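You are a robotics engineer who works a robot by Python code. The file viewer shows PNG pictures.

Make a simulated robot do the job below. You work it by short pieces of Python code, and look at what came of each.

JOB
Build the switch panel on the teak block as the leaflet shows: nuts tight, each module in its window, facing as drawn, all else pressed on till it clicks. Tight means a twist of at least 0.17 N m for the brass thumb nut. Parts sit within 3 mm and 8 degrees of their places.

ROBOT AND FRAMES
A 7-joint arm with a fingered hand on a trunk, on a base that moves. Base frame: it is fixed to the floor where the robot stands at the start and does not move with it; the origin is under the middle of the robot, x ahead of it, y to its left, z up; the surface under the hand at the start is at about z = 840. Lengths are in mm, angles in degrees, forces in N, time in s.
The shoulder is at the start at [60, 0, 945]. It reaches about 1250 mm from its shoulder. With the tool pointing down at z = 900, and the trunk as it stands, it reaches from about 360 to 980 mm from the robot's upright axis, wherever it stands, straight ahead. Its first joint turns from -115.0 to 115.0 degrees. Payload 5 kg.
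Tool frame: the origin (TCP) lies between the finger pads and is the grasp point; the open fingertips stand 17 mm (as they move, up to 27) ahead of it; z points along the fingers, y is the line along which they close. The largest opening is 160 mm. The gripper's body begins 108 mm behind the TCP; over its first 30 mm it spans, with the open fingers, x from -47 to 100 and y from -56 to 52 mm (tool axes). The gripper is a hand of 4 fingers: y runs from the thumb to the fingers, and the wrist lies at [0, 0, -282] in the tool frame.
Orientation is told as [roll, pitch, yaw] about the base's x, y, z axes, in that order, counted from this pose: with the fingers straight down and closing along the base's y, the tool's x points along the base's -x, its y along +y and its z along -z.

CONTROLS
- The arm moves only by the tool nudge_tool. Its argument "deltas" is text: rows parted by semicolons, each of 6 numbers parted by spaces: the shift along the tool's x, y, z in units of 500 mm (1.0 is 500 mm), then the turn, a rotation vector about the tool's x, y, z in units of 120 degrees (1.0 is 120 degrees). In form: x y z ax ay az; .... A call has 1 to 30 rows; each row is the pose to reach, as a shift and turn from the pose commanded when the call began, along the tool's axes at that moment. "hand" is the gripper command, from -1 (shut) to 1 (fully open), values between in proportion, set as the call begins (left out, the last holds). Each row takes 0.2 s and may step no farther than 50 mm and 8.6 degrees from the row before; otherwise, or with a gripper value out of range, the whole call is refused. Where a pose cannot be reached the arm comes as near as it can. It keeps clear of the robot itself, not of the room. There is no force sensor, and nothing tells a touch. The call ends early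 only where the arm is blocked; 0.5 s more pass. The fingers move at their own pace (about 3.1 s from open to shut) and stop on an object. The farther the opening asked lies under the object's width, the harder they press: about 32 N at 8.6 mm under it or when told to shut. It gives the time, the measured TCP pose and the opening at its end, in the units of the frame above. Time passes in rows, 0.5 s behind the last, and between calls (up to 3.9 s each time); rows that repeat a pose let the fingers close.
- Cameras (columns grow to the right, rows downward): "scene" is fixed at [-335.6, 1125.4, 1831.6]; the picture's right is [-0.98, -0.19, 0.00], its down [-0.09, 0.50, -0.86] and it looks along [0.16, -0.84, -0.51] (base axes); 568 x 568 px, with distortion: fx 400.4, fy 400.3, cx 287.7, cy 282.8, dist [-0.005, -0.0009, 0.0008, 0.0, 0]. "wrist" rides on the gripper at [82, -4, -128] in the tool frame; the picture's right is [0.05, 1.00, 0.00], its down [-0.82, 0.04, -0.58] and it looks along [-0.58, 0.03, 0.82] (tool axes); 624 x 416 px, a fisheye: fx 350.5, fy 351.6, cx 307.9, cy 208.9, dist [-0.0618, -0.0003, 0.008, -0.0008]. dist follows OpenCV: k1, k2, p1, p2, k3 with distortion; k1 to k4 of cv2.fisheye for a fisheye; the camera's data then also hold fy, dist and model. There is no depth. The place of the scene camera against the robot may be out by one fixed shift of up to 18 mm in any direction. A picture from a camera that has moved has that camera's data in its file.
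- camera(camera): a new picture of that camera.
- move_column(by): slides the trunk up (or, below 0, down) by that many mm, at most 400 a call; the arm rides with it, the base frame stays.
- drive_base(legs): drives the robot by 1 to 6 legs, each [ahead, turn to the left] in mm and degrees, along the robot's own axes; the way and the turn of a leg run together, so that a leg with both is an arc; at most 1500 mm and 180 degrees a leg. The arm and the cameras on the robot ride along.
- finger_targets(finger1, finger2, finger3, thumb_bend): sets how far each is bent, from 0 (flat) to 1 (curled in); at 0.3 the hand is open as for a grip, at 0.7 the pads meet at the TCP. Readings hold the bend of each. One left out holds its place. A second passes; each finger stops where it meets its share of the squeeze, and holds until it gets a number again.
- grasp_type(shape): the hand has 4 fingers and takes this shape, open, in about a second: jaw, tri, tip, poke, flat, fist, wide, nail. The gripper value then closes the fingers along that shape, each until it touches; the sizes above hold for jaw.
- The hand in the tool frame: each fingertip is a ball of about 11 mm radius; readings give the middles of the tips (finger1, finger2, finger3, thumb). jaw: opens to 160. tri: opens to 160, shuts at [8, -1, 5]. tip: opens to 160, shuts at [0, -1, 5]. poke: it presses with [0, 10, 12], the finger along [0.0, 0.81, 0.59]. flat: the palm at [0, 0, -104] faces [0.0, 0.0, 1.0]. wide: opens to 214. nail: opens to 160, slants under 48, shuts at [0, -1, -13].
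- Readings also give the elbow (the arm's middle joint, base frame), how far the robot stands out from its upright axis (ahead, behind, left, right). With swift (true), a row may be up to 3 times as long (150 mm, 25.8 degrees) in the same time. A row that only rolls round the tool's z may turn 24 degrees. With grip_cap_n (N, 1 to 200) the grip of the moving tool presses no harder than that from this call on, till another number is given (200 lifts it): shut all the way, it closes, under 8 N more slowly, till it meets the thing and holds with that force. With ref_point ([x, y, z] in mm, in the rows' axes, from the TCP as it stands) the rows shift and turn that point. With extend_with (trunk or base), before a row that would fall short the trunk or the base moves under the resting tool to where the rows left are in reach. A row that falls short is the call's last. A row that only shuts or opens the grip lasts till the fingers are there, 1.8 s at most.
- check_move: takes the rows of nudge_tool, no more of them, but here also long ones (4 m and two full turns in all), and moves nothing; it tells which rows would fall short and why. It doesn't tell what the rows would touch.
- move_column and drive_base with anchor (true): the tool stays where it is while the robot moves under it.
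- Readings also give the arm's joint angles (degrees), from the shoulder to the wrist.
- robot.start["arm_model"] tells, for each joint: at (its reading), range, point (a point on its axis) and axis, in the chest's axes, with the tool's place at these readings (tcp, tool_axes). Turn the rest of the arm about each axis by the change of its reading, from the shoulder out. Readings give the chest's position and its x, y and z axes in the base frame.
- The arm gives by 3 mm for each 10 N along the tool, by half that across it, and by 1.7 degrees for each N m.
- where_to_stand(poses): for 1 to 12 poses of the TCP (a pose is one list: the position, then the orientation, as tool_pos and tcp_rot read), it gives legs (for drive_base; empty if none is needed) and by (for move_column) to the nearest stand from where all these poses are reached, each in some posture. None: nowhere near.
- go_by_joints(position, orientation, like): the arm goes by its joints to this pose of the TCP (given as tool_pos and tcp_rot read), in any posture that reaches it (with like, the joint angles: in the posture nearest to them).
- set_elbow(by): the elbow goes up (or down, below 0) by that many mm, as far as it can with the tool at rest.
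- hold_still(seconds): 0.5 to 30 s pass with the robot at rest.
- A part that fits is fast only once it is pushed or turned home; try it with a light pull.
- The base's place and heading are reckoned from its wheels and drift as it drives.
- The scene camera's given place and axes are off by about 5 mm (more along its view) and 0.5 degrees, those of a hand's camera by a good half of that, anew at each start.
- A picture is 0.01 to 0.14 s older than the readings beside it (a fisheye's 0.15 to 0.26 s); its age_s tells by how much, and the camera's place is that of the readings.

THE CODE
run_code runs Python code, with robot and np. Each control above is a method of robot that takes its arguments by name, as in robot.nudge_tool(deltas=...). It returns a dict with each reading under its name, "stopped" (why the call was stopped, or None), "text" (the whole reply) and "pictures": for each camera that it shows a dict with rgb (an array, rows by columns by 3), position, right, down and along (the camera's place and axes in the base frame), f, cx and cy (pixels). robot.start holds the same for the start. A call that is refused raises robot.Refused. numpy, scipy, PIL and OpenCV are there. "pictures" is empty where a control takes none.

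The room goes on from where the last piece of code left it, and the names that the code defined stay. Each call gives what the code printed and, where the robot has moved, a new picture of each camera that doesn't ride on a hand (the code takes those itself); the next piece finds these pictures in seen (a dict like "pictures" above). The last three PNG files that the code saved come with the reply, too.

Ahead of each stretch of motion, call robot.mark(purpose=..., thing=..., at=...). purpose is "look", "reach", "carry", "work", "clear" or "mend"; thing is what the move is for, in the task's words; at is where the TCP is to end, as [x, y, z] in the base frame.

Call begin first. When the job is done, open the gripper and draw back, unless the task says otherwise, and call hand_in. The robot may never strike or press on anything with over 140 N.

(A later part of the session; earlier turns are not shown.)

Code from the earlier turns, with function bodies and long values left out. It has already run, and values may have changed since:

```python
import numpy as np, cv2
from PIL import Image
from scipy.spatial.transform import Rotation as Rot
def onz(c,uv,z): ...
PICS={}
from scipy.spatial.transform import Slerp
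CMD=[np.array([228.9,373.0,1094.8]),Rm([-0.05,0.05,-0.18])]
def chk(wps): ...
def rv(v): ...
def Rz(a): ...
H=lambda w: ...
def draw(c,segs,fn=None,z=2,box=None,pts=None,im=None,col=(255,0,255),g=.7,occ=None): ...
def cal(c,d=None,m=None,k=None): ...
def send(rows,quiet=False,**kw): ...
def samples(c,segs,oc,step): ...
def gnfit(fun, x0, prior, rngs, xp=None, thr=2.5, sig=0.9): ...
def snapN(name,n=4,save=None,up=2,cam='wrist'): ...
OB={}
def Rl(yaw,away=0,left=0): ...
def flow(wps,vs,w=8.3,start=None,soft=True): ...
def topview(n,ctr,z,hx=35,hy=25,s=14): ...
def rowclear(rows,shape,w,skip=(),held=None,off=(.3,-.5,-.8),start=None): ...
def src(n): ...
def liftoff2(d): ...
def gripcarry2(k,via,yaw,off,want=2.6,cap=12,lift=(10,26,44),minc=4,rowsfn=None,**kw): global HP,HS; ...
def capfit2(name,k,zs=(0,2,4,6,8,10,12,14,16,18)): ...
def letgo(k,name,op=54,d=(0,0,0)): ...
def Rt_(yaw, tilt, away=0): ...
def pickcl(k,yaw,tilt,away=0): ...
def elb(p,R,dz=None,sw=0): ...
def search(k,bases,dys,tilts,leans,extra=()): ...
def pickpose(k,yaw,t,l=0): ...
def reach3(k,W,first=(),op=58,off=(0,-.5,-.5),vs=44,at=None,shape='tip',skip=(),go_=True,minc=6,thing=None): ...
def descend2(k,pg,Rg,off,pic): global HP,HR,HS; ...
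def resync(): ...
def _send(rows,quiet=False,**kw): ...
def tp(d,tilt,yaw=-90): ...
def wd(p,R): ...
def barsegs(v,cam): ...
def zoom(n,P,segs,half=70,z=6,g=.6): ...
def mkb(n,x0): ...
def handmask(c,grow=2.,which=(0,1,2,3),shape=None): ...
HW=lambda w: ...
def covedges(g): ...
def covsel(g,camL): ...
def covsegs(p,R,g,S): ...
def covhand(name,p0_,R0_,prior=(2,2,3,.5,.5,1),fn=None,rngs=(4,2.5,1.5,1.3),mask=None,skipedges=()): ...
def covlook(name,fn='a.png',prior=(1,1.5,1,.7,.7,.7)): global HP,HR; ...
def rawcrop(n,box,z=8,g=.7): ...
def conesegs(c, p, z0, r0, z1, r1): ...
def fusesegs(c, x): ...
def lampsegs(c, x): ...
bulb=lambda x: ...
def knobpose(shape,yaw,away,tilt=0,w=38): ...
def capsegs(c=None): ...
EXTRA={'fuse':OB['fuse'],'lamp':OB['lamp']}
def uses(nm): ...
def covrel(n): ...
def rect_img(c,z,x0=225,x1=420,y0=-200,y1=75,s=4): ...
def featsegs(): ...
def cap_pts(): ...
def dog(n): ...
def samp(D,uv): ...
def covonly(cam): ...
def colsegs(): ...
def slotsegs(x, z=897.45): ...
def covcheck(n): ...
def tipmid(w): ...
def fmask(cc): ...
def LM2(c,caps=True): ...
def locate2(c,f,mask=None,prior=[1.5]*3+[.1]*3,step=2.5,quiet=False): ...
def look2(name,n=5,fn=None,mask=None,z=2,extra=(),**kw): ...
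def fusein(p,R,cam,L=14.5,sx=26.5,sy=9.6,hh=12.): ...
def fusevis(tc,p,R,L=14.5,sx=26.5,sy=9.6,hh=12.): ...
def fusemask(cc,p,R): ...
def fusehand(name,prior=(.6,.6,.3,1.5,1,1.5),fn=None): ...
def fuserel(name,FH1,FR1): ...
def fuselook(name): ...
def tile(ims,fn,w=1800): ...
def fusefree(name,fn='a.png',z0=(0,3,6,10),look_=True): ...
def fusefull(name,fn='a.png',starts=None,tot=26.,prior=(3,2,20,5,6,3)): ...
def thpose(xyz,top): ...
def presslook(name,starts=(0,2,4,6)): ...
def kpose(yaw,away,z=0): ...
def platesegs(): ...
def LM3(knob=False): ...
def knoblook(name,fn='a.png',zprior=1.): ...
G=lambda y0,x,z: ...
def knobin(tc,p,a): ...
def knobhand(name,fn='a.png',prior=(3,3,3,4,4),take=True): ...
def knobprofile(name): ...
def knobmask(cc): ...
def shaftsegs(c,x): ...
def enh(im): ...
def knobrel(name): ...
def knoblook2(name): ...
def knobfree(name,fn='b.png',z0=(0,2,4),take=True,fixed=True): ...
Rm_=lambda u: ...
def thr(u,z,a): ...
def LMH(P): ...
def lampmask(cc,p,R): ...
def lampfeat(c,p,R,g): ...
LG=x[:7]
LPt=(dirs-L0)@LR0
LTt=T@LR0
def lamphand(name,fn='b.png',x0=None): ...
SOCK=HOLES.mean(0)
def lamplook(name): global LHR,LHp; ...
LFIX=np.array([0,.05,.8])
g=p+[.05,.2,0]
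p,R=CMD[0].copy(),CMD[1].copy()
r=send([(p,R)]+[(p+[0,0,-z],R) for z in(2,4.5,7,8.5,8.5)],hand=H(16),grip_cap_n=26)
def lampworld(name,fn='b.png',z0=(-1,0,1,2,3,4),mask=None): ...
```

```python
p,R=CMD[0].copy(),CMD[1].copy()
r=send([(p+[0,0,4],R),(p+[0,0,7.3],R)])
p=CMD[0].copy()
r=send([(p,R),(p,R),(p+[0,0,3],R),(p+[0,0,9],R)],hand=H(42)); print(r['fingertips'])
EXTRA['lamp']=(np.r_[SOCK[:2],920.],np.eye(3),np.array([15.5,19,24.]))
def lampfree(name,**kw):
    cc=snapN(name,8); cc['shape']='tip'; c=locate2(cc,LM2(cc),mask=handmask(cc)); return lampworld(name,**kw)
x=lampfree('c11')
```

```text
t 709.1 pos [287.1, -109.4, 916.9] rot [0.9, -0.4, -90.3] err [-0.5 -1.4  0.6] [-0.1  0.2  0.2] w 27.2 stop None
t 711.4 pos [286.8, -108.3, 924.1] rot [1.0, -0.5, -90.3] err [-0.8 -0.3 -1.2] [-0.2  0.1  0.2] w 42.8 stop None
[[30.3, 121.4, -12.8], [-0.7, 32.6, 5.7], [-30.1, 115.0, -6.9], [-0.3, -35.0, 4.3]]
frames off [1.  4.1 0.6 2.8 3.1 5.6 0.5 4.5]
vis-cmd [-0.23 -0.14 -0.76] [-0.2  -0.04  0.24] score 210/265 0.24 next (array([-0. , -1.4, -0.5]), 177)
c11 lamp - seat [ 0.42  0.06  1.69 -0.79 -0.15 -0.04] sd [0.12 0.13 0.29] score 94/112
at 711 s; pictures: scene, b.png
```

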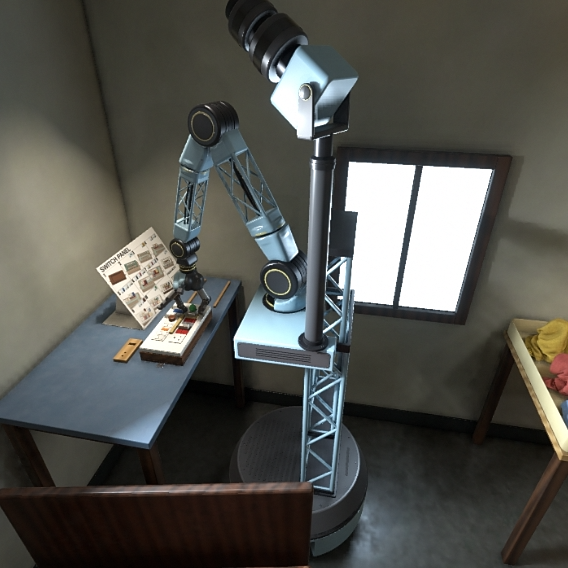

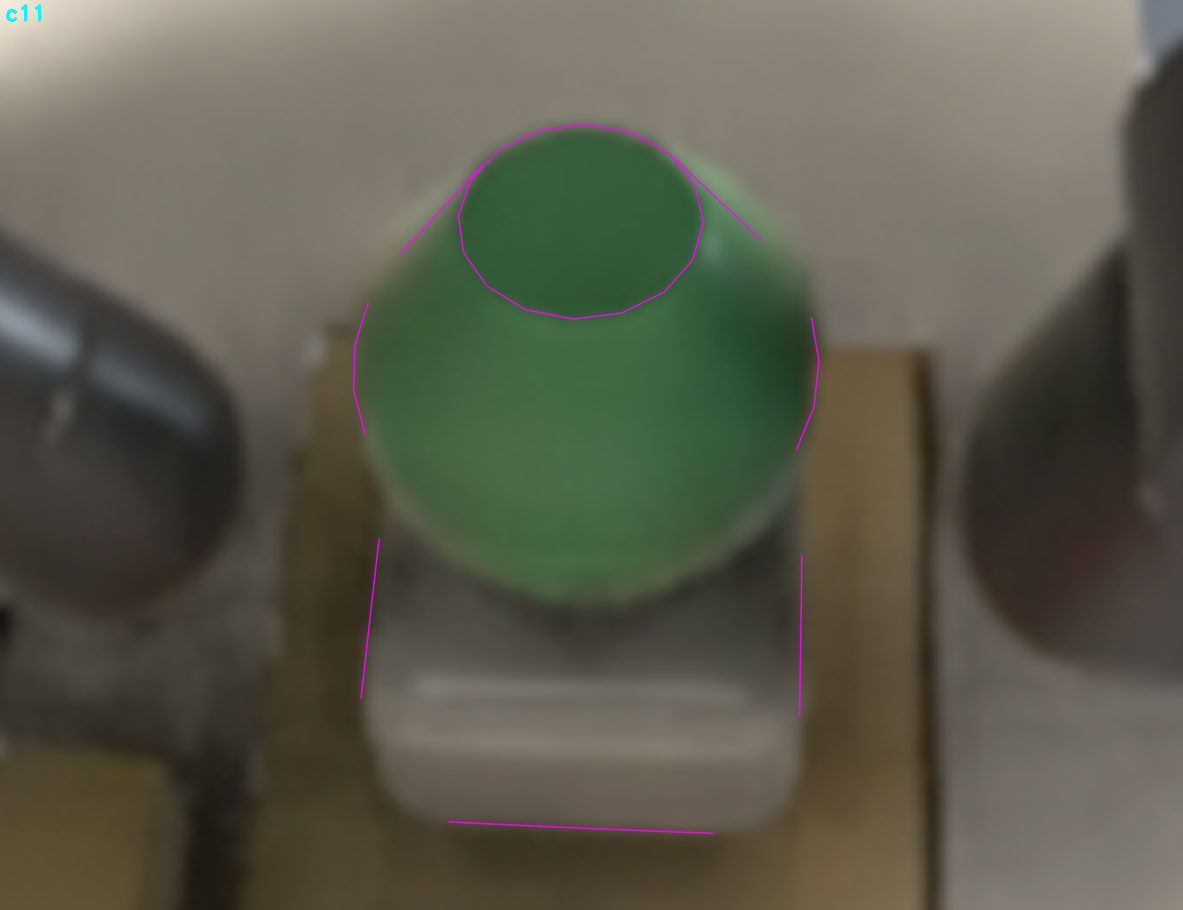

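```python
p,R=CMD[0].copy(),CMD[1].copy(); off=np.array([-.4,-.5,-1.2])
Rp=Rt_(-90.4,9.); TH=np.array([0,-34.,4.2]); LT=np.array([287.8,-108.6,944.3])
OB['lamp']=(np.r_[LT[:2],921.],np.eye(3),np.array([14,14,23.3]))
q=LT+[.8,0,16.1]-off-Rp@TH; sl_=Slerp([0,1],Rot.from_matrix([R,Rp])); Rm_=lambda u:sl_(u).as_matrix()
t0=p+R@TH; t1=q+Rp@TH; zt=t1[2]+5
def thr(u,z,a): 
    t=np.r_[t0[:2]*(1-u)+t1[:2]*u,z]; return (t-Rm_(a)@TH,Rm_(a))
rows=[thr(0,t0[2]+10,0),thr(0,t0[2]+26,.15),thr(.08,zt-2,.4),thr(.45,zt+1,.7),thr(.9,zt+.5,1),thr(1,zt-1,1),thr(1,t1[2]+1,1)]
rowclear(rows[:6],'tip',42,off=off)
yv=Rp@[0,1,0]; yv[2]=0
rows+=[(q+yv*.27*max(z-1,0)-[0,0,z],Rp) for z in(1.5,4.5,7.5,10,11.5,11.5)]
chk(rows)
robot.mark(purpose='work',thing='green lamp plug',at=[round(float(v)) for v in q+off])
r=send(rows); print(r['fingertips']); PRESS0=q.copy()
x=lampfree('c12',z0=(-1,0,1,2)); pt,Rt=PICS['c12']['true']; print('thumb',pt+Rt@TH,pt+Rt@np.array(r['fingertips'][3]))
```

```text
rows 6 least clearance 5.0 ('f2', 'lamp') at [ 287. -109.  927.]
every row is in reach
fingertips at the last pose, as now bent (base frame): [[442.0, -79.0, 990.0], [357.0, -108.0, 959.0], [437.0, -139.0, 984.0], [290.0, -108.0, 950.0]]
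t 714.5 pos [323.3, -109.2, 968.7] rot [7.6, 0.0, -90.3] err [-1.4 -0.9  9.1] [0.  1.4 0.1] w 43.4 stop None
[[30.3, 121.4, -12.8], [-0.7, 32.6, 5.7], [-30.0, 124.0, -15.6], [0.1, -32.8, 2.9]]
frames off [0.6 0.5 1.3 9.7 0.9 6.  3.  0.7]
vis-cmd [-2.93 -0.1   7.47] [-0.02  1.03  0.17] score 221/263 0.21 next (array([-0.1, -1.8, -0.1]), 180)
c12 lamp - seat [ 0.88  0.07  1.55 -0.18  1.2   0.63] sd [0.16 0.16 0.49] score 72/81
thumb [ 288.7  -108.32  958.17] [ 289.71 -108.23  959.62]
at 715 s; pictures: scene, b.png
```

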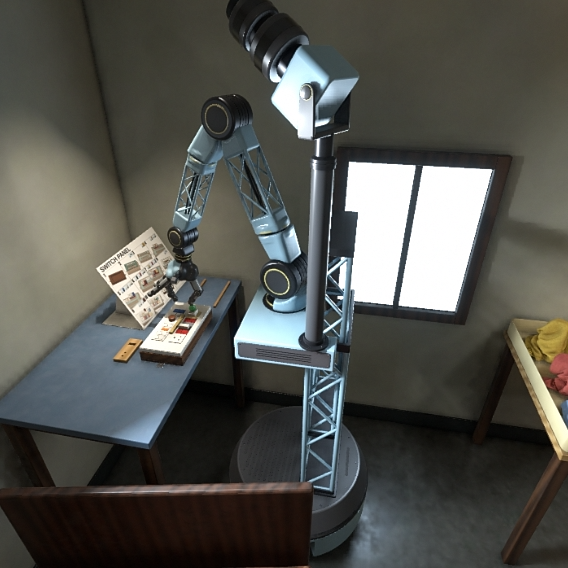

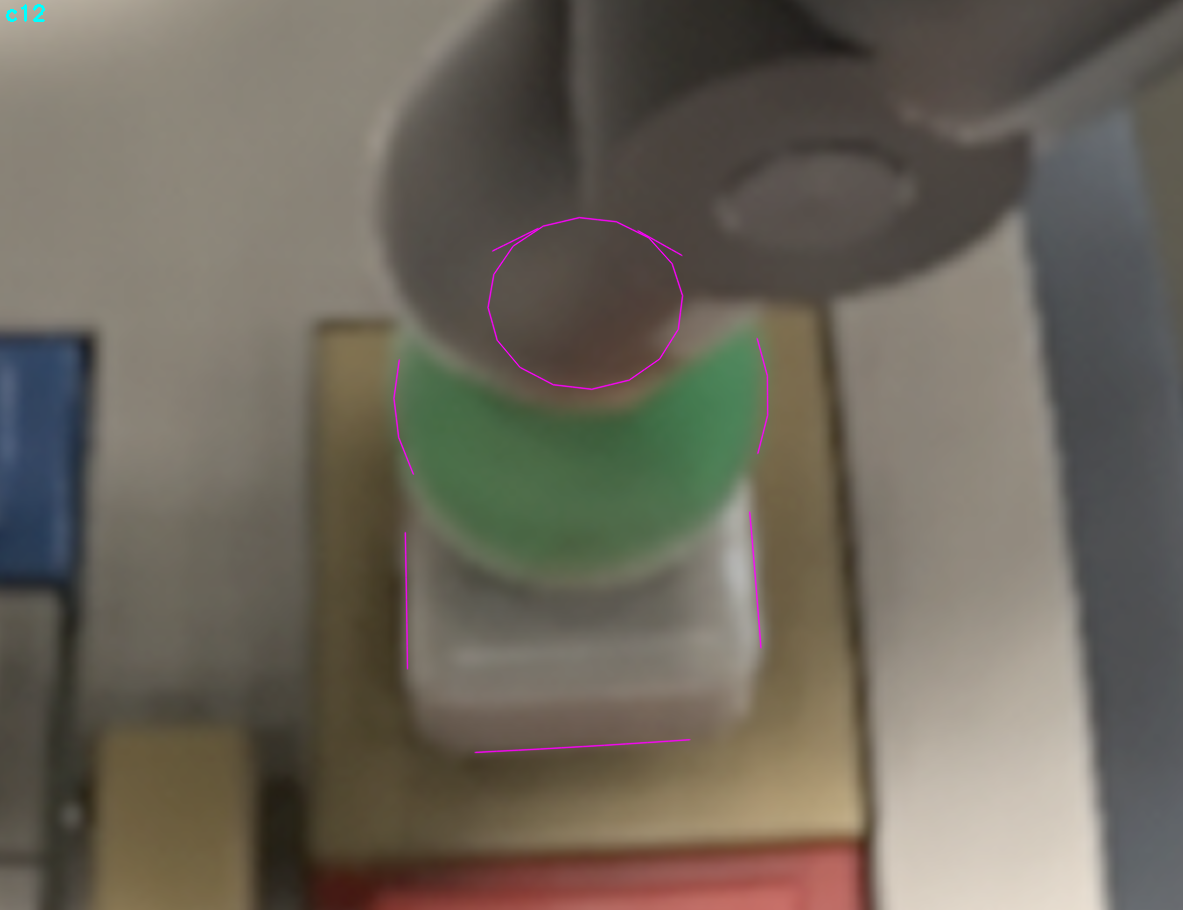

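```python
q=PRESS0
r=send([(q+yv*.27*z-[0,0,z+1],Rp) for z in(12.7,14.5,14.5)]); print(r['fingertips'])
x=lampfree('c13',z0=(-1,0,1,2)); pt,Rt=PICS['c13']['true']; print('thumb',pt+Rt@TH,pt+Rt@np.array(r['fingertips'][3]))
ims=[]
for n in('c12','c13'): ims.append(topview(n,SOCK+[0,10,0],899.,hx=30,hy=22,s=15))
tile(ims,'a.png',w=2000)
```

```text
t 715.6 pos [323.8, -109.3, 969.0] rot [7.1, 0.0, -90.4] err [-2.  -0.9 13.4] [ 0.   1.9 -0. ] w 42.1 stop None
[[30.3, 121.4, -12.8], [-0.7, 32.6, 5.7], [-30.0, 124.0, -15.6], [0.1, -32.8, 4.3]]
frames off [3.  0.8 2.4 3.8 1.4 3.9 0.7 6.9]
vis-cmd [-3.58 -0.32 12.13] [0.03 1.37 0.06] score 209/263 0.26 next (array([-0.1, -1.7, -0.1]), 182)
c13 lamp - seat [ 0.73  0.24  1.81 -0.27  1.4  -0.01] sd [0.15 0.17 0.51] score 74/83
thumb [ 289.07 -108.48  959.02] [ 290.27 -108.38  959.08]
at 716 s; pictures: scene, b.png, a.png
```

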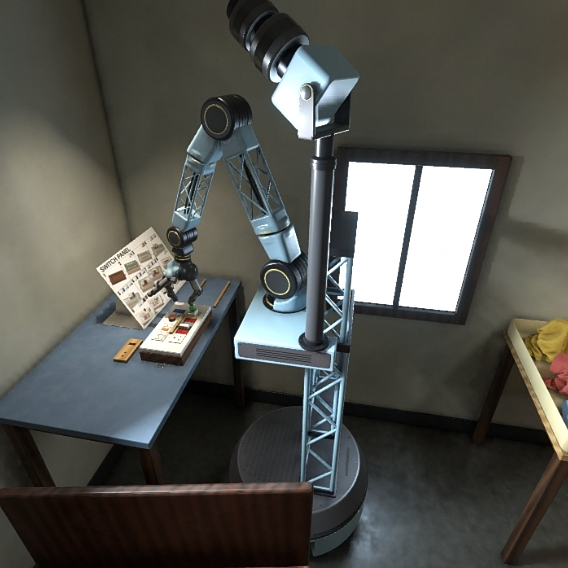

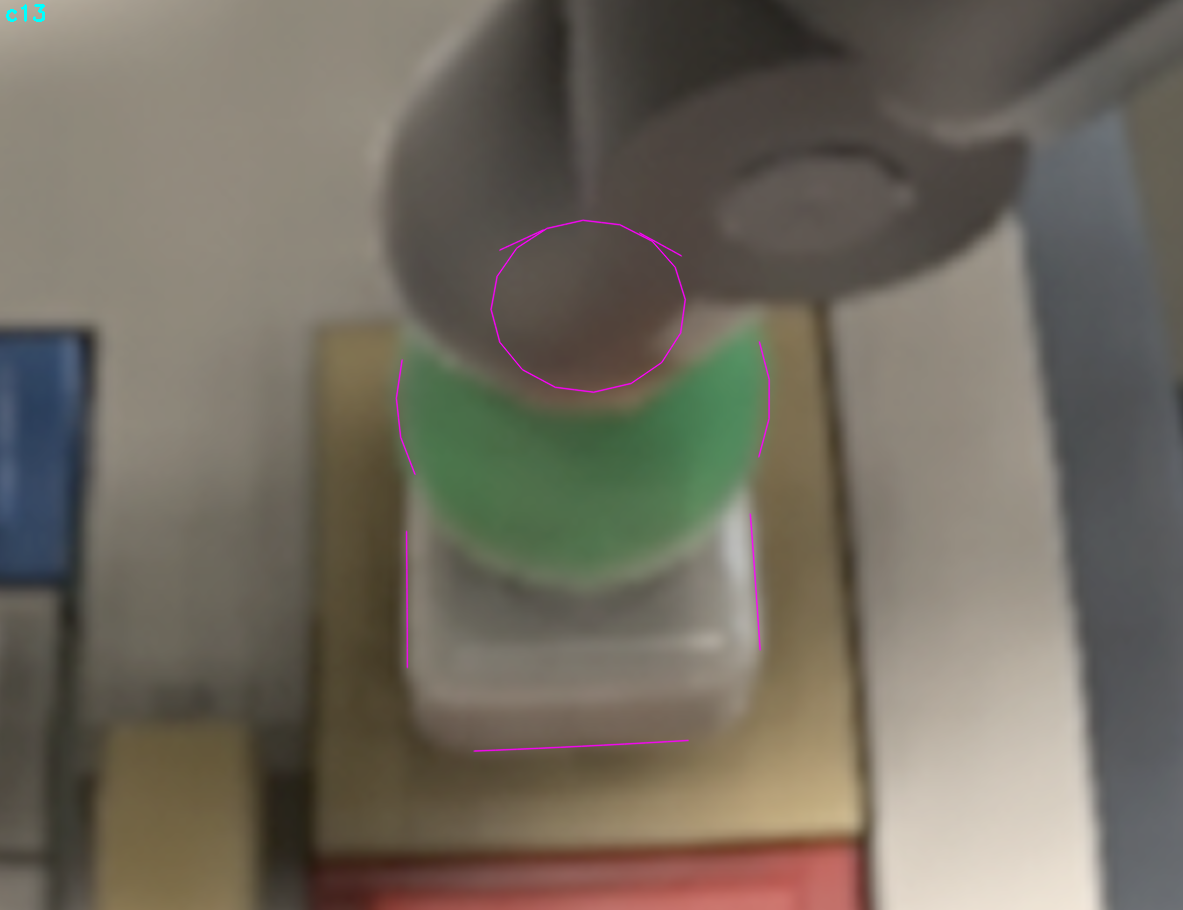

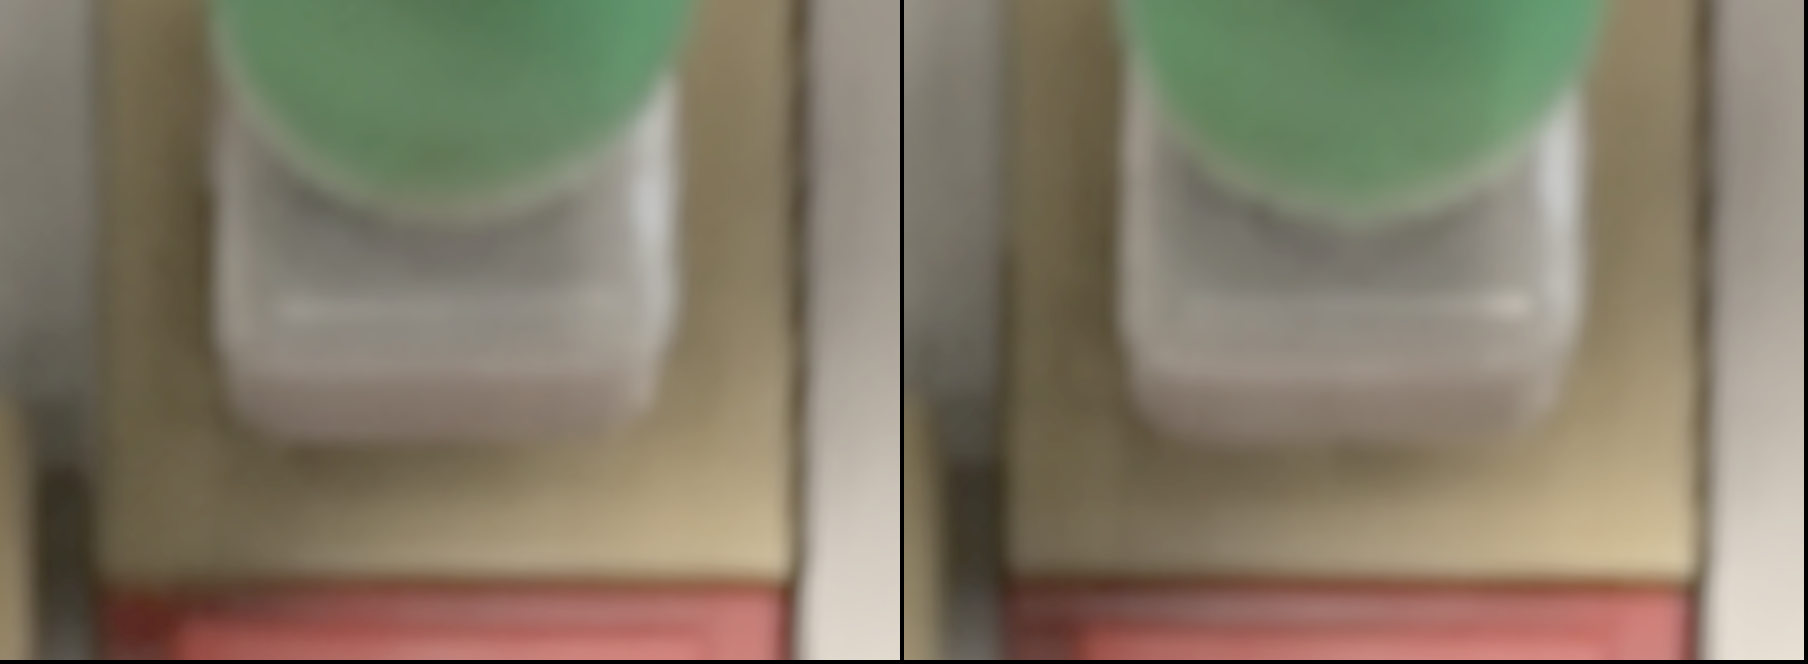

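```python
q=PRESS0; R=CMD[1].copy(); off=np.array([-.5,-.4,-1.2]); Rg=Rt_(-90.4,1.)
g=np.r_[287.8,-109.1,917.3]-np.r_[(Rg@[0,.4,5.5])[:2],0]-off
sl_=Slerp([0,1],Rot.from_matrix([R,Rg])); t0=q+R@TH; t1=g+Rg@TH
def thr(u,z,a):
    Ra=sl_(a).as_matrix(); t=np.r_[t0[:2]*(1-u)+t1[:2]*u,z]; return (t-Ra@TH,Ra)
rows=[(q+yv*.27*9-[0,0,10],R),(q+yv*.27*3-[0,0,4],R),thr(0,t0[2]+2,0.),thr(.1,t0[2]+6,.1),thr(.5,t0[2]+6,.5),thr(.9,t0[2]+3,.85),thr(1,t0[2]-6,1)]
rows+=flow([(g,Rg)],12,start=rows[-1])
rowclear(rows[4:],'tip',42,off=off,start=rows[3],skip=('cover','i_yel')); chk(rows)
robot.mark(purpose='work',thing='green lamp plug, light pull',at=[287,-109,917])
r=send(rows)
x0=lampfree('c14',z0=(0,1,2,3)); pa=PICS['c14']['true'][0]; print(pa)
```

```text
rows 9 least clearance 5.1 ('f2', 'lamp') at [ 287. -109.  951.]
every row is in reach
fingertips at the last pose, as now bent (base frame): [[408.0, -79.0, 933.0], [320.0, -109.0, 913.0], [411.0, -139.0, 936.0], [255.0, -108.0, 914.0]]
t 718.5 pos [288.7, -108.3, 918.0] rot [0.8, 0.1, -90.2] err [ 0.9  0.4 -0.5] [0.1 0.2 0.2] w 41.8 stop None
frames off [1.  4.8 6.2 1.  1.3 0.9 0.6 3.5]
vis-cmd [0.   0.59 0.22] [-0.07  0.08  0.29] score 214/262 0.20 next (array([-0. , -1.4, -0.5]), 194)
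c14 lamp - seat [ 0.41  0.01  1.53 -0.12 -0.72  1.09] sd [0.11 0.12 0.26] score 96/112
[ 287.81 -108.1   918.72]
at 719 s; pictures: scene, b.png
```

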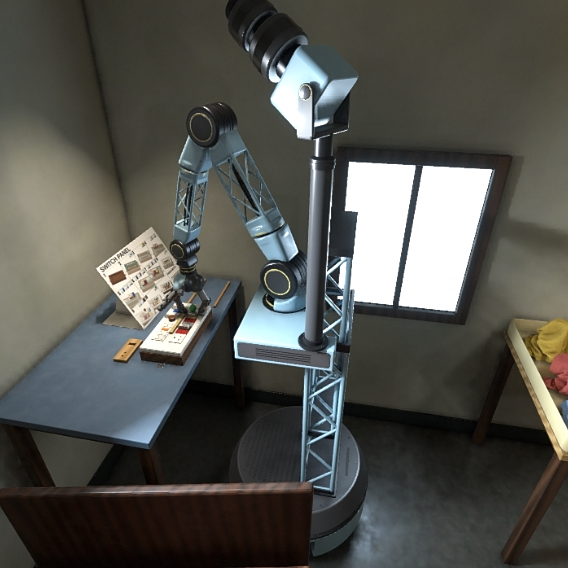

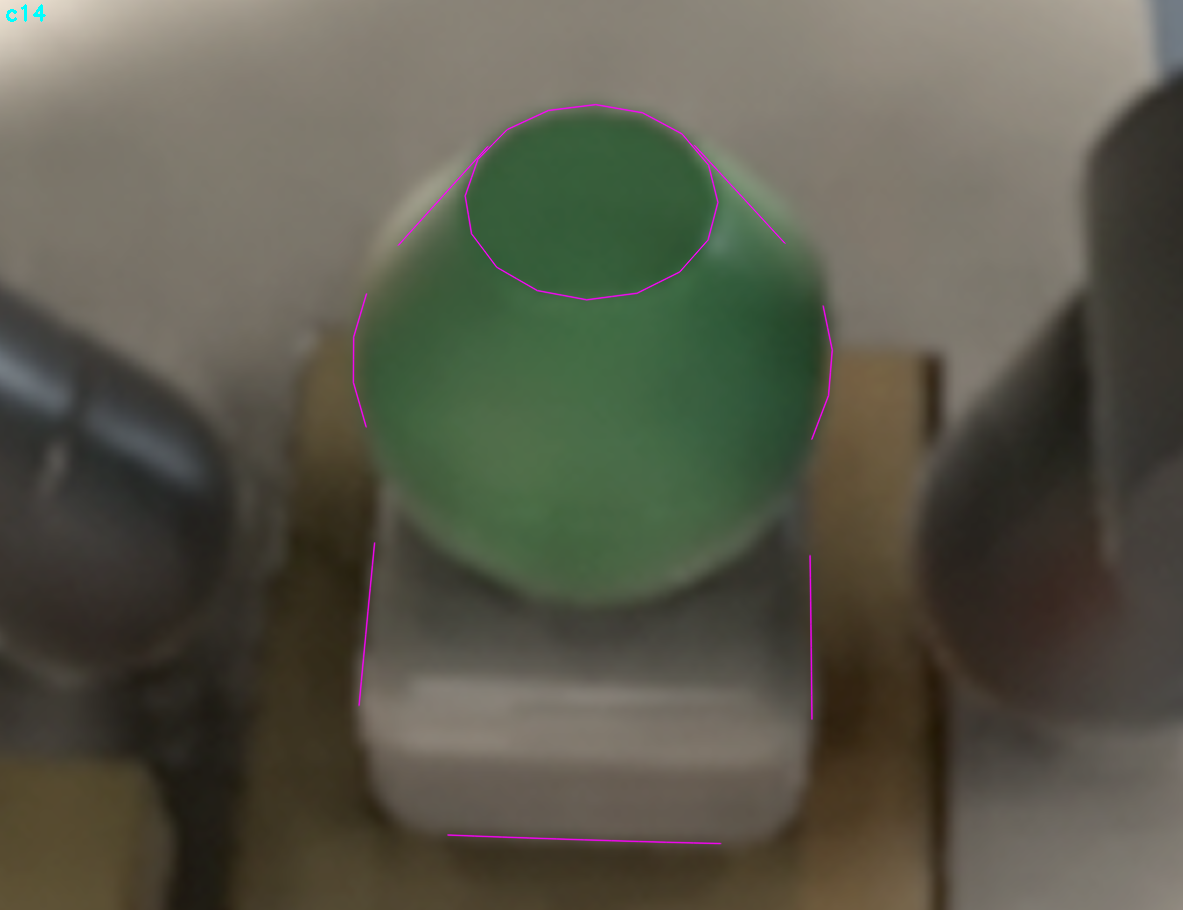

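```python
p,R=CMD[0].copy(),CMD[1].copy(); g=p+[-.3,-.6,-1.6]
r=send([(g,R)])
r=send([(g,R),(g,R),(g,R),(g+[0,0,1.0],R),(g+[0,0,2.2],R),(g+[0,0,3.0],R),(g+[0,0,3.0],R)],hand=H(18),grip_cap_n=7); print(r['fingertips'])
x1=lampfree('c15',z0=(0,1,2,3,4)); print(PICS['c15']['true'][0])
```

```text
t 718.9 pos [287.5, -109.4, 918.4] rot [0.8, 0.1, -90.2] err [-0.  -0.1  1.5] [0.1 0.2 0.2] w 42.0 stop None
t 721.3 pos [285.4, -108.5, 917.0] rot [0.9, 0.1, -90.2] err [-2.1  0.8 -2.9] [0.1 0.1 0.2] w 26.1 stop None
[[29.5, 96.3, 3.6], [0.6, 22.0, 5.8], [-29.7, 96.7, 3.5], [0.7, -24.8, 3.5]]
frames off [7.  0.6 3.2 0.7 5.5 2.  0.7 0.5]
vis-cmd [-0.49  0.4  -2.62] [-0.07  0.04  0.22] score 192/237 0.20 next (array([-0. , -1.5, -0.6]), 171)
c15 lamp - seat [ 0.22 -0.01  1.53  0.03  0.51  0.11] sd [0.16 0.13 0.29] score 80/93
[ 287.02 -108.9   917.28]
at 721 s; pictures: scene, b.png
```

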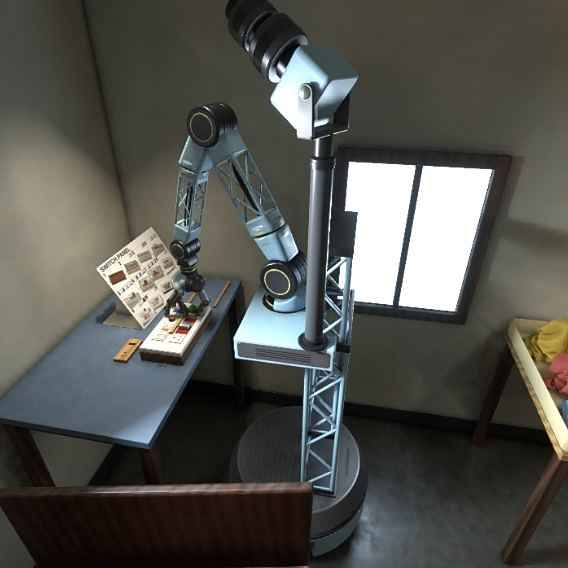

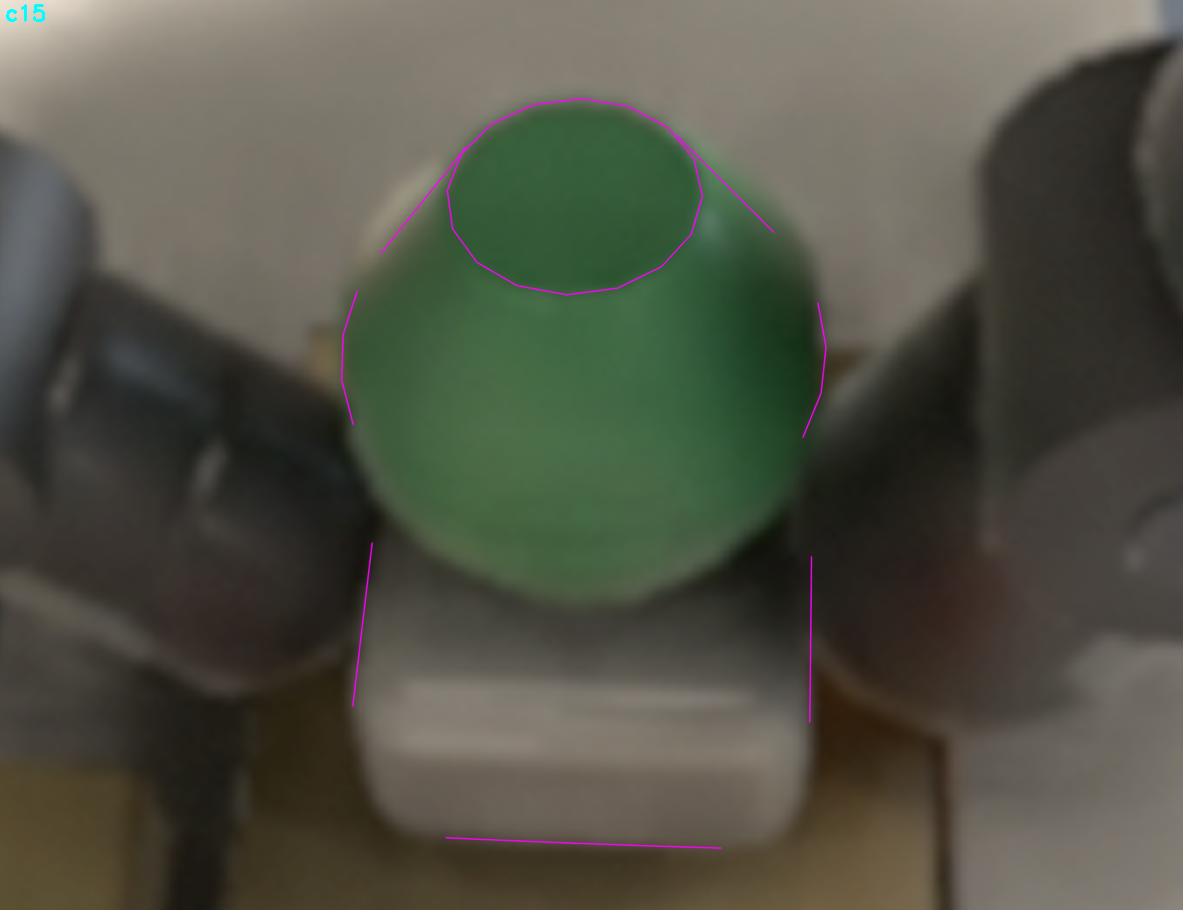

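```python
p,R=CMD[0].copy(),CMD[1].copy(); g=p+[0,0,-2.2]
robot.mark(purpose='clear',thing='green lamp plug',at=[330,-40,1020])
rows=[(g,R)]*3+[(g+[0,0,z],R) for z in(5,16,32,50,62)]
r=send(rows,hand=H(44),grip_cap_n=200)
x=lampfree('c16',z0=(0,1,2,3),fn=None)
rows=flow([(np.array([300,-90,1000.]),Rl(-90)),(np.array([330,-40,1020.]),Rl(-90))],[14,16]); chk(rows)
r=send(rows,hand=1.); print(r['fingertips'],r['gripper_width'])
c=look2('c17',n=8); draw(c,[],'a.png',z=3,g=.9)
```

```text
t 723.4 pos [288.2, -108.5, 978.2] rot [0.9, 0.1, -90.2] err [ 0.7  0.8 -1.5] [0.1 0.1 0.2] w 44.6 stop None
frames off [0.7 0.9 0.5 1.3 1.2 3.2 0.6 0.7]
vis-cmd [-0.18  0.78 -1.88] [-0.09  0.05  0.23] score 209/265 0.23 next (array([-0.1, -1.9, -0.5]), 186)
c16 lamp - seat [ 0.23  0.5   3.08 -0.35  0.86  0.55] sd [0.13 0.15 0.47] score 102/117
every row is in reach
fingertips at the last pose, as now bent (base frame): [[454.0, -10.0, 1035.0], [362.0, -40.0, 1014.0], [452.0, -70.0, 1033.0], [296.0, -40.0, 1016.0]]
t 725.4 pos [329.8, -41.4, 1019.2] rot [-0.1, 0.1, -90.2] err [-0.2 -1.4 -0.8] [ 0.1  0.1 -0.2] w 159.0 stop None
[[30.0, 123.0, -15.4], [0.4, 91.9, 6.5], [-29.5, 122.6, -13.0], [0.2, -91.4, 3.7]] 159.0
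vis-cmd [-0.06 -1.43 -0.46] [ 0.23  0.15 -0.07] score 449/530 0.16 next None
true [ 329.94  -41.43 1019.54] [ -0.15   0.23 -90.07]
at 725 s; pictures: scene, a.png
```

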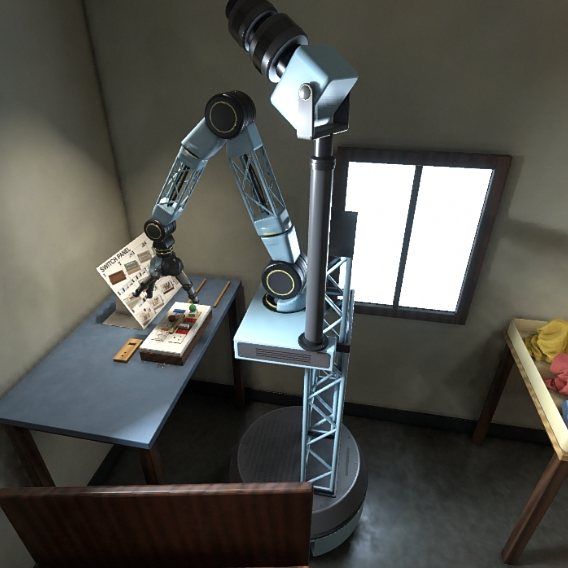

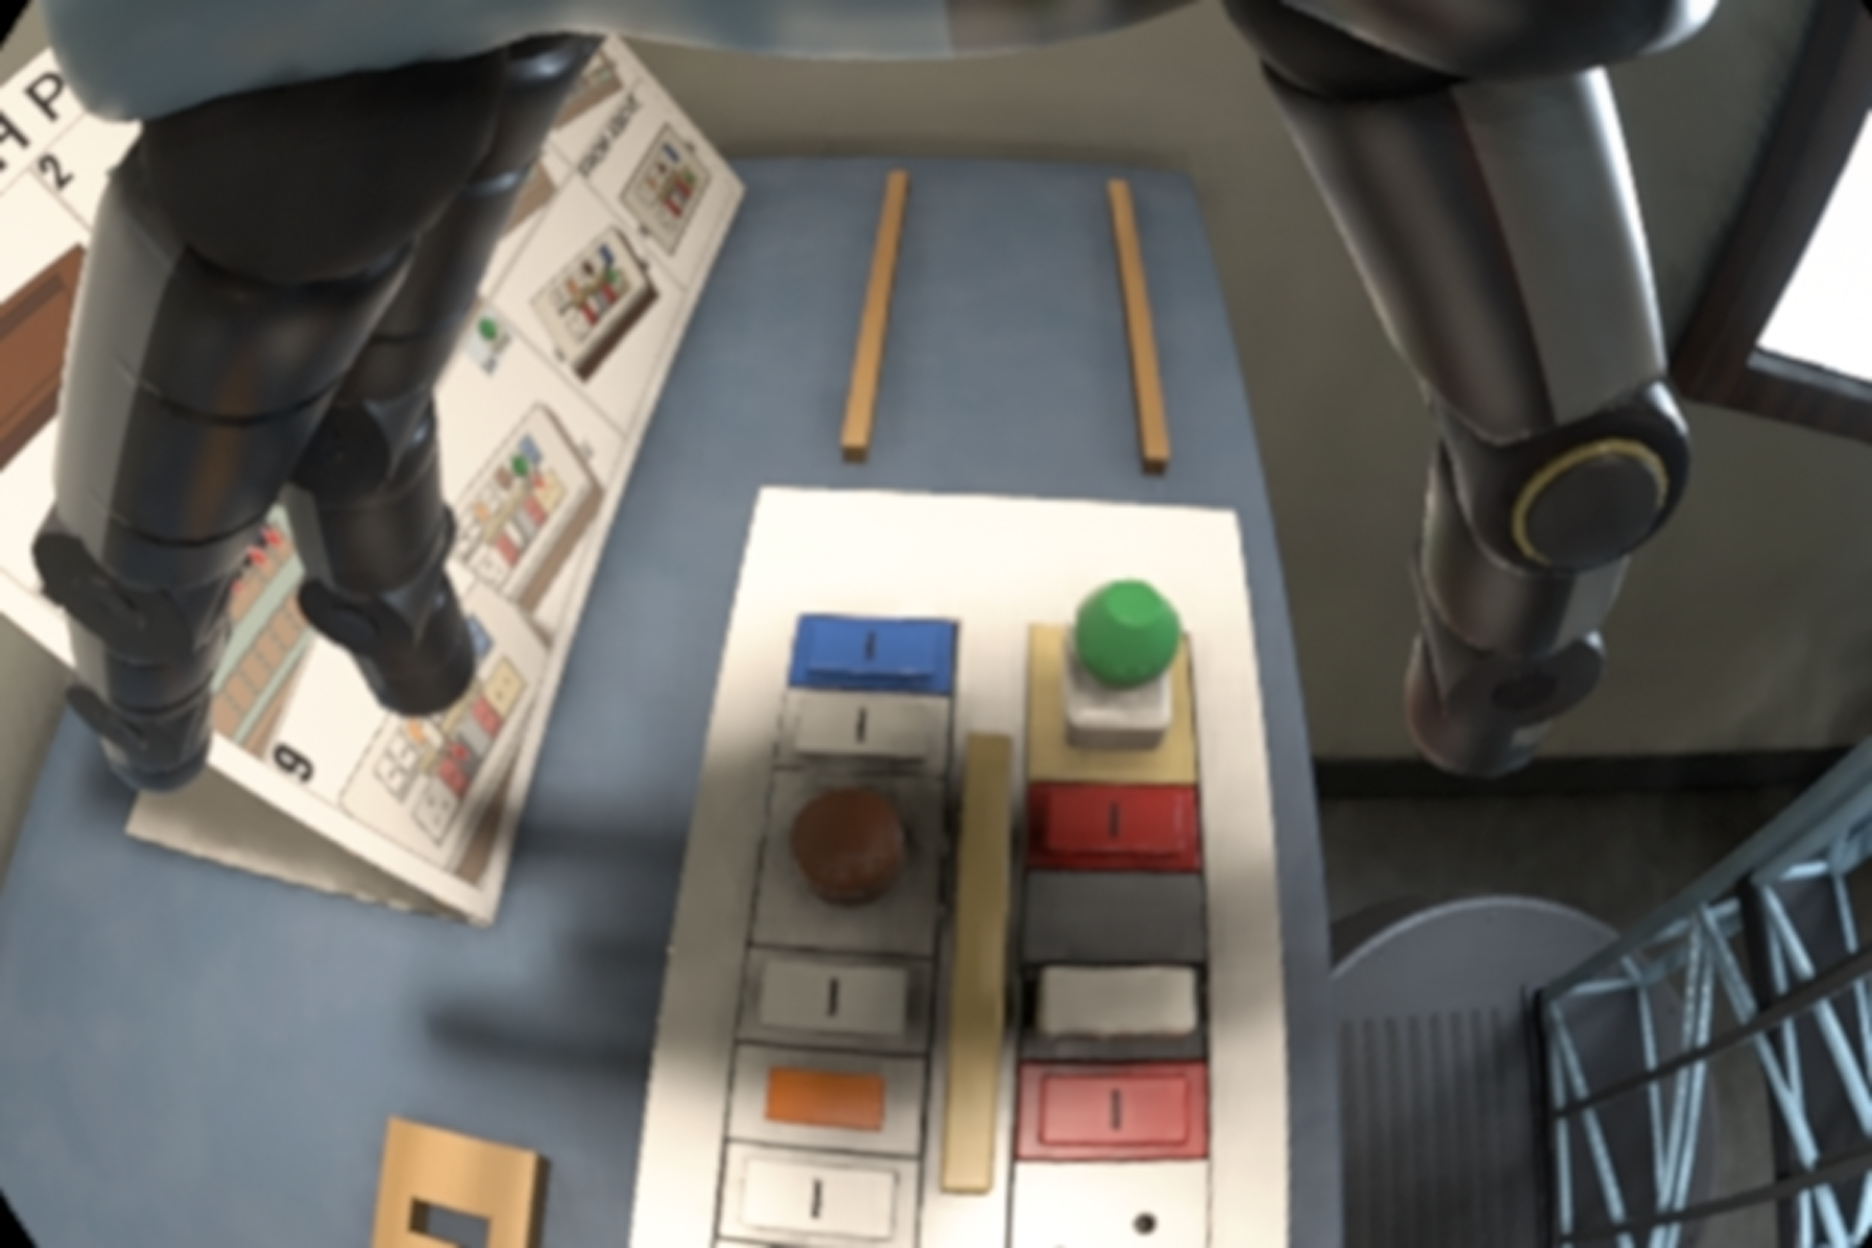

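```python
def edge_y(c,x0,x1,y,z,rng=3.):
    P,T=samples(c,[(np.array([x0,y,z]),np.array([x1,y,z]))],None,.7); e,nn,ok=search(c,P,T,rng,1.5); q=onz(c,e[ok],z); return np.median(q[:,1]),ok.sum()
for n in ['c10','c11','c12','c13','c14','c15','c16','c17']:
    cc=PICS[n]; cc['mask']=handmask(cc,grow=-1); c=cal(cc); cam=c['position']
    yr,_=edge_y(c,270,305,-83.6,897.45); yb,k=edge_y(c,279,296,-91.8,899.7); yt,k2=edge_y(c,285,291,-115.6,944.2)
    tb=(cam[1]-yb)/(cam[2]-899.7); tt=(cam[1]-yt)/(cam[2]-944.2)
    print(n,'cam',np.round(cam),'red edge %.2f base edge %.2f (rel %.2f, slope %.2f) top edge %.2f (rel %.2f, slope %.2f)'%(yr,yb,yb-yr,tb,yt,yt-yr,tt),k,k2)
for n in ('c16','c17'): lampworld(n,z0=(0,1,2,3),fn=None)
tile([zoom(n,SOCK+[0,0,20],lampfeat(cal(PICS[n]),SOCK-LFIX+[.3,0,1.53],Rz(-.25),LG),half=90,z=10,g=.8) for n in('c16','c17')],'a.png',w=2400)
```

```text
c10 cam [ 281.  -23. 1043.] red edge -83.70 base edge -91.74 (rel -8.04, slope 0.48) top edge -115.46 (rel -31.76, slope 0.94) 21 5
c11 cam [ 281.  -23. 1052.] red edge -83.76 base edge -91.68 (rel -7.93, slope 0.45) top edge -115.37 (rel -31.62, slope 0.86) 21 5
c12 cam [ 300.  -24. 1093.] red edge -83.58 base edge -91.75 (rel -8.18, slope 0.35) top edge nan (rel nan, slope nan) 21 0
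c13 cam [ 301.  -25. 1094.] red edge -83.50 base edge -91.66 (rel -8.16, slope 0.35) top edge nan (rel nan, slope nan) 21 0
c14 cam [ 281.  -24. 1046.] red edge -83.56 base edge -91.83 (rel -8.27, slope 0.46) top edge -115.48 (rel -31.92, slope 0.90) 21 5
c15 cam [ 281.  -25. 1045.] red edge -83.63 base edge -91.84 (rel -8.21, slope 0.46) top edge -115.72 (rel -32.09, slope 0.90) 21 5
c16 cam [ 281.  -24. 1106.] red edge -83.68 base edge -91.71 (rel -8.04, slope 0.33) top edge -115.74 (rel -32.07, slope 0.57) 21 5
c17 cam [ 326.   42. 1148.] red edge -84.23 base edge -92.06 (rel -7.83, slope 0.54) top edge -115.90 (rel -31.67, slope 0.78) 21 5
c16 lamp - seat [ 0.23  0.5   3.08 -0.35  0.86  0.55] sd [0.13 0.15 0.47] score 102/117
c17 lamp - seat [ 0.2  -0.11  2.14 -0.75  0.61  1.38] sd [0.21 0.26 0.54] score 83/100
at 725 s; pictures: a.png
```

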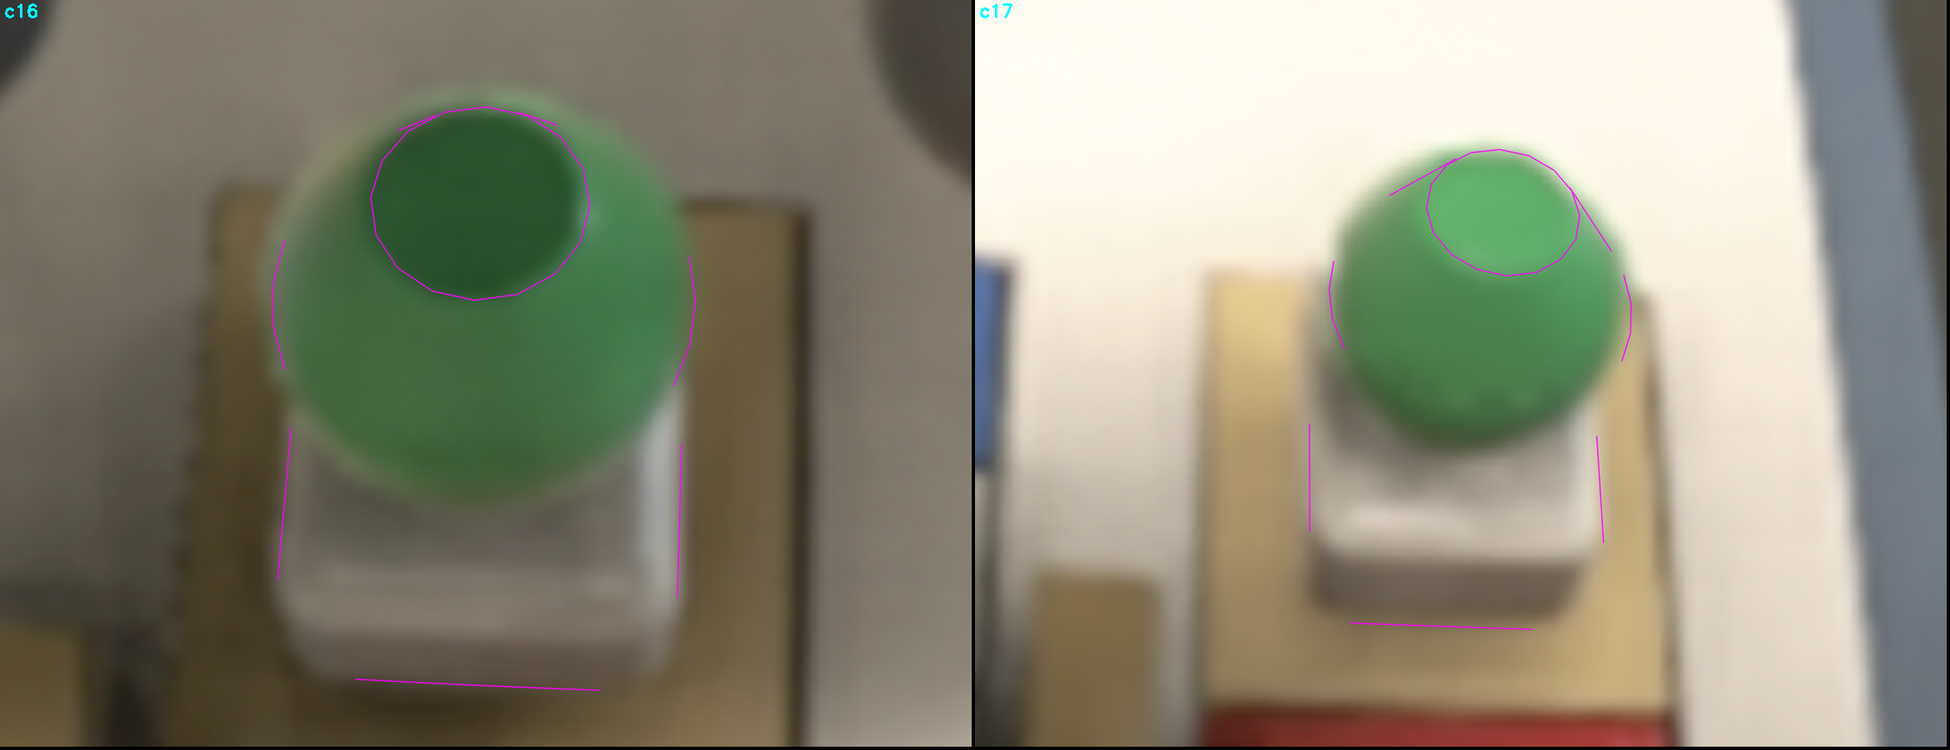

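```python
from PIL import Image
r1 = robot.camera(camera="wrist")
r2 = robot.camera(camera="scene")
im = Image.fromarray(np.asarray(r1["pictures"]["wrist"]["rgb"]).astype(np.uint8))
im.resize((im.width*2, im.height*2), Image.LANCZOS).save("final_wrist.png")
im2 = Image.fromarray(np.asarray(r2["pictures"]["scene"]["rgb"]).astype(np.uint8))
im2.resize((im2.width*2, im2.height*2), Image.LANCZOS).save("final_scene.png")
print(r2["text"][:800])
```

```text
taken
at 725 s; pictures: final_wrist.png, final_scene.png
```

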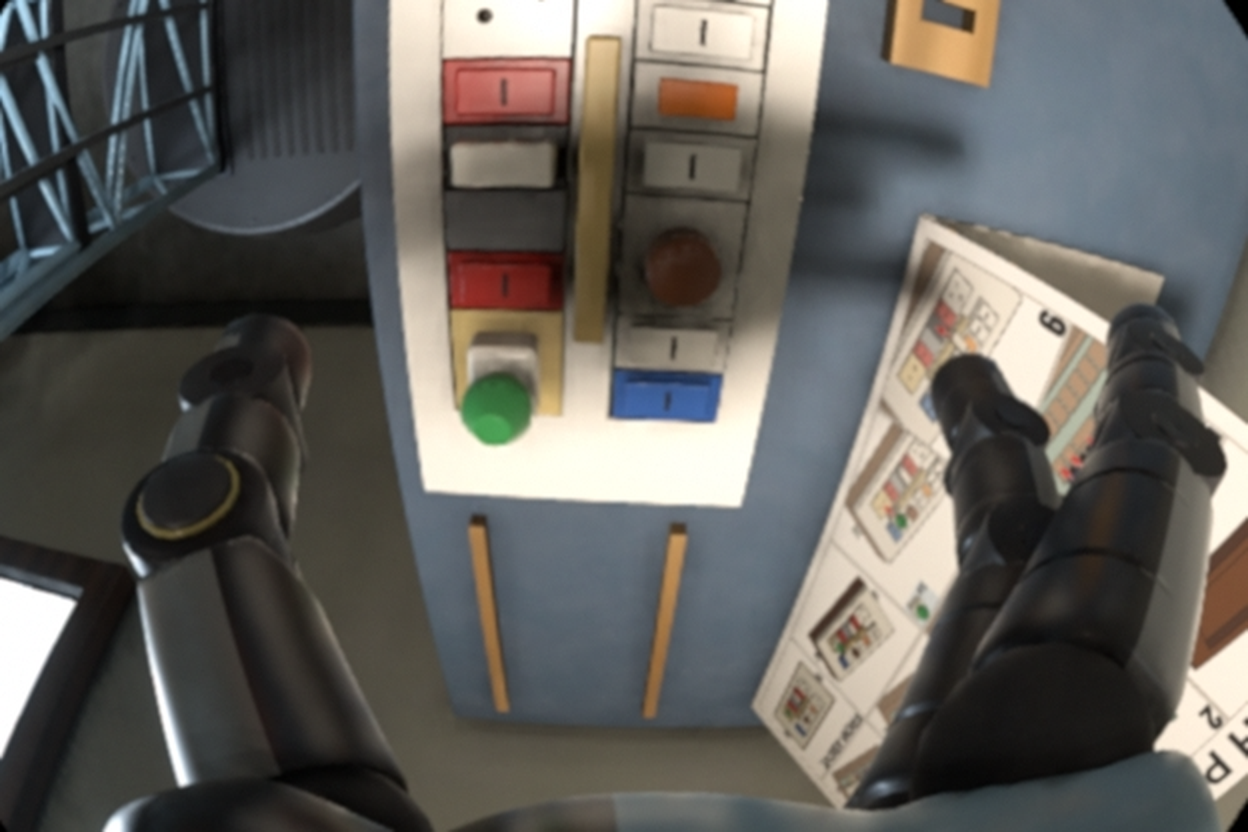

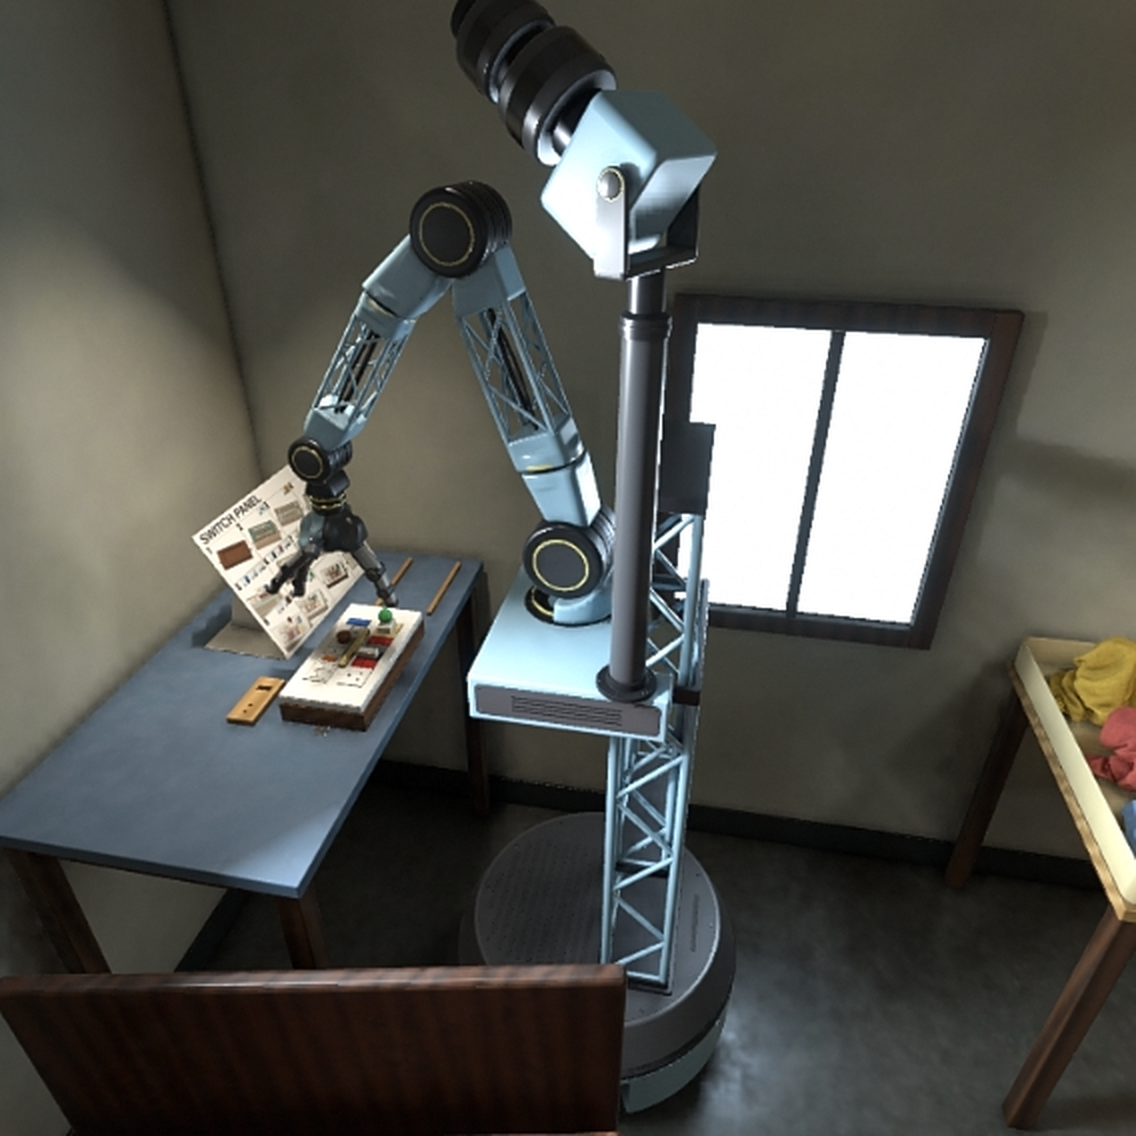

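```python
def crop(rgb, box, s=8):
    im = Image.fromarray(np.asarray(rgb).astype(np.uint8)).crop(box)
    return im.resize((im.width*s, im.height*s), Image.BICUBIC)
box=(100,290,230,390)
a = crop(robot.start["pictures"]["scene"]["rgb"], box, 6)
acc = np.mean([np.asarray(robot.camera(camera="scene")["pictures"]["scene"]["rgb"]).astype(float) for _ in range(4)],axis=0)
b = crop(acc, box, 6)
o = Image.new("RGB",(a.width*2,a.height)); o.paste(a,(0,0)); o.paste(b,(a.width,0)); o.save("cmp_start_end.png")
```

```text
at 725 s; pictures: cmp_start_end.png
```

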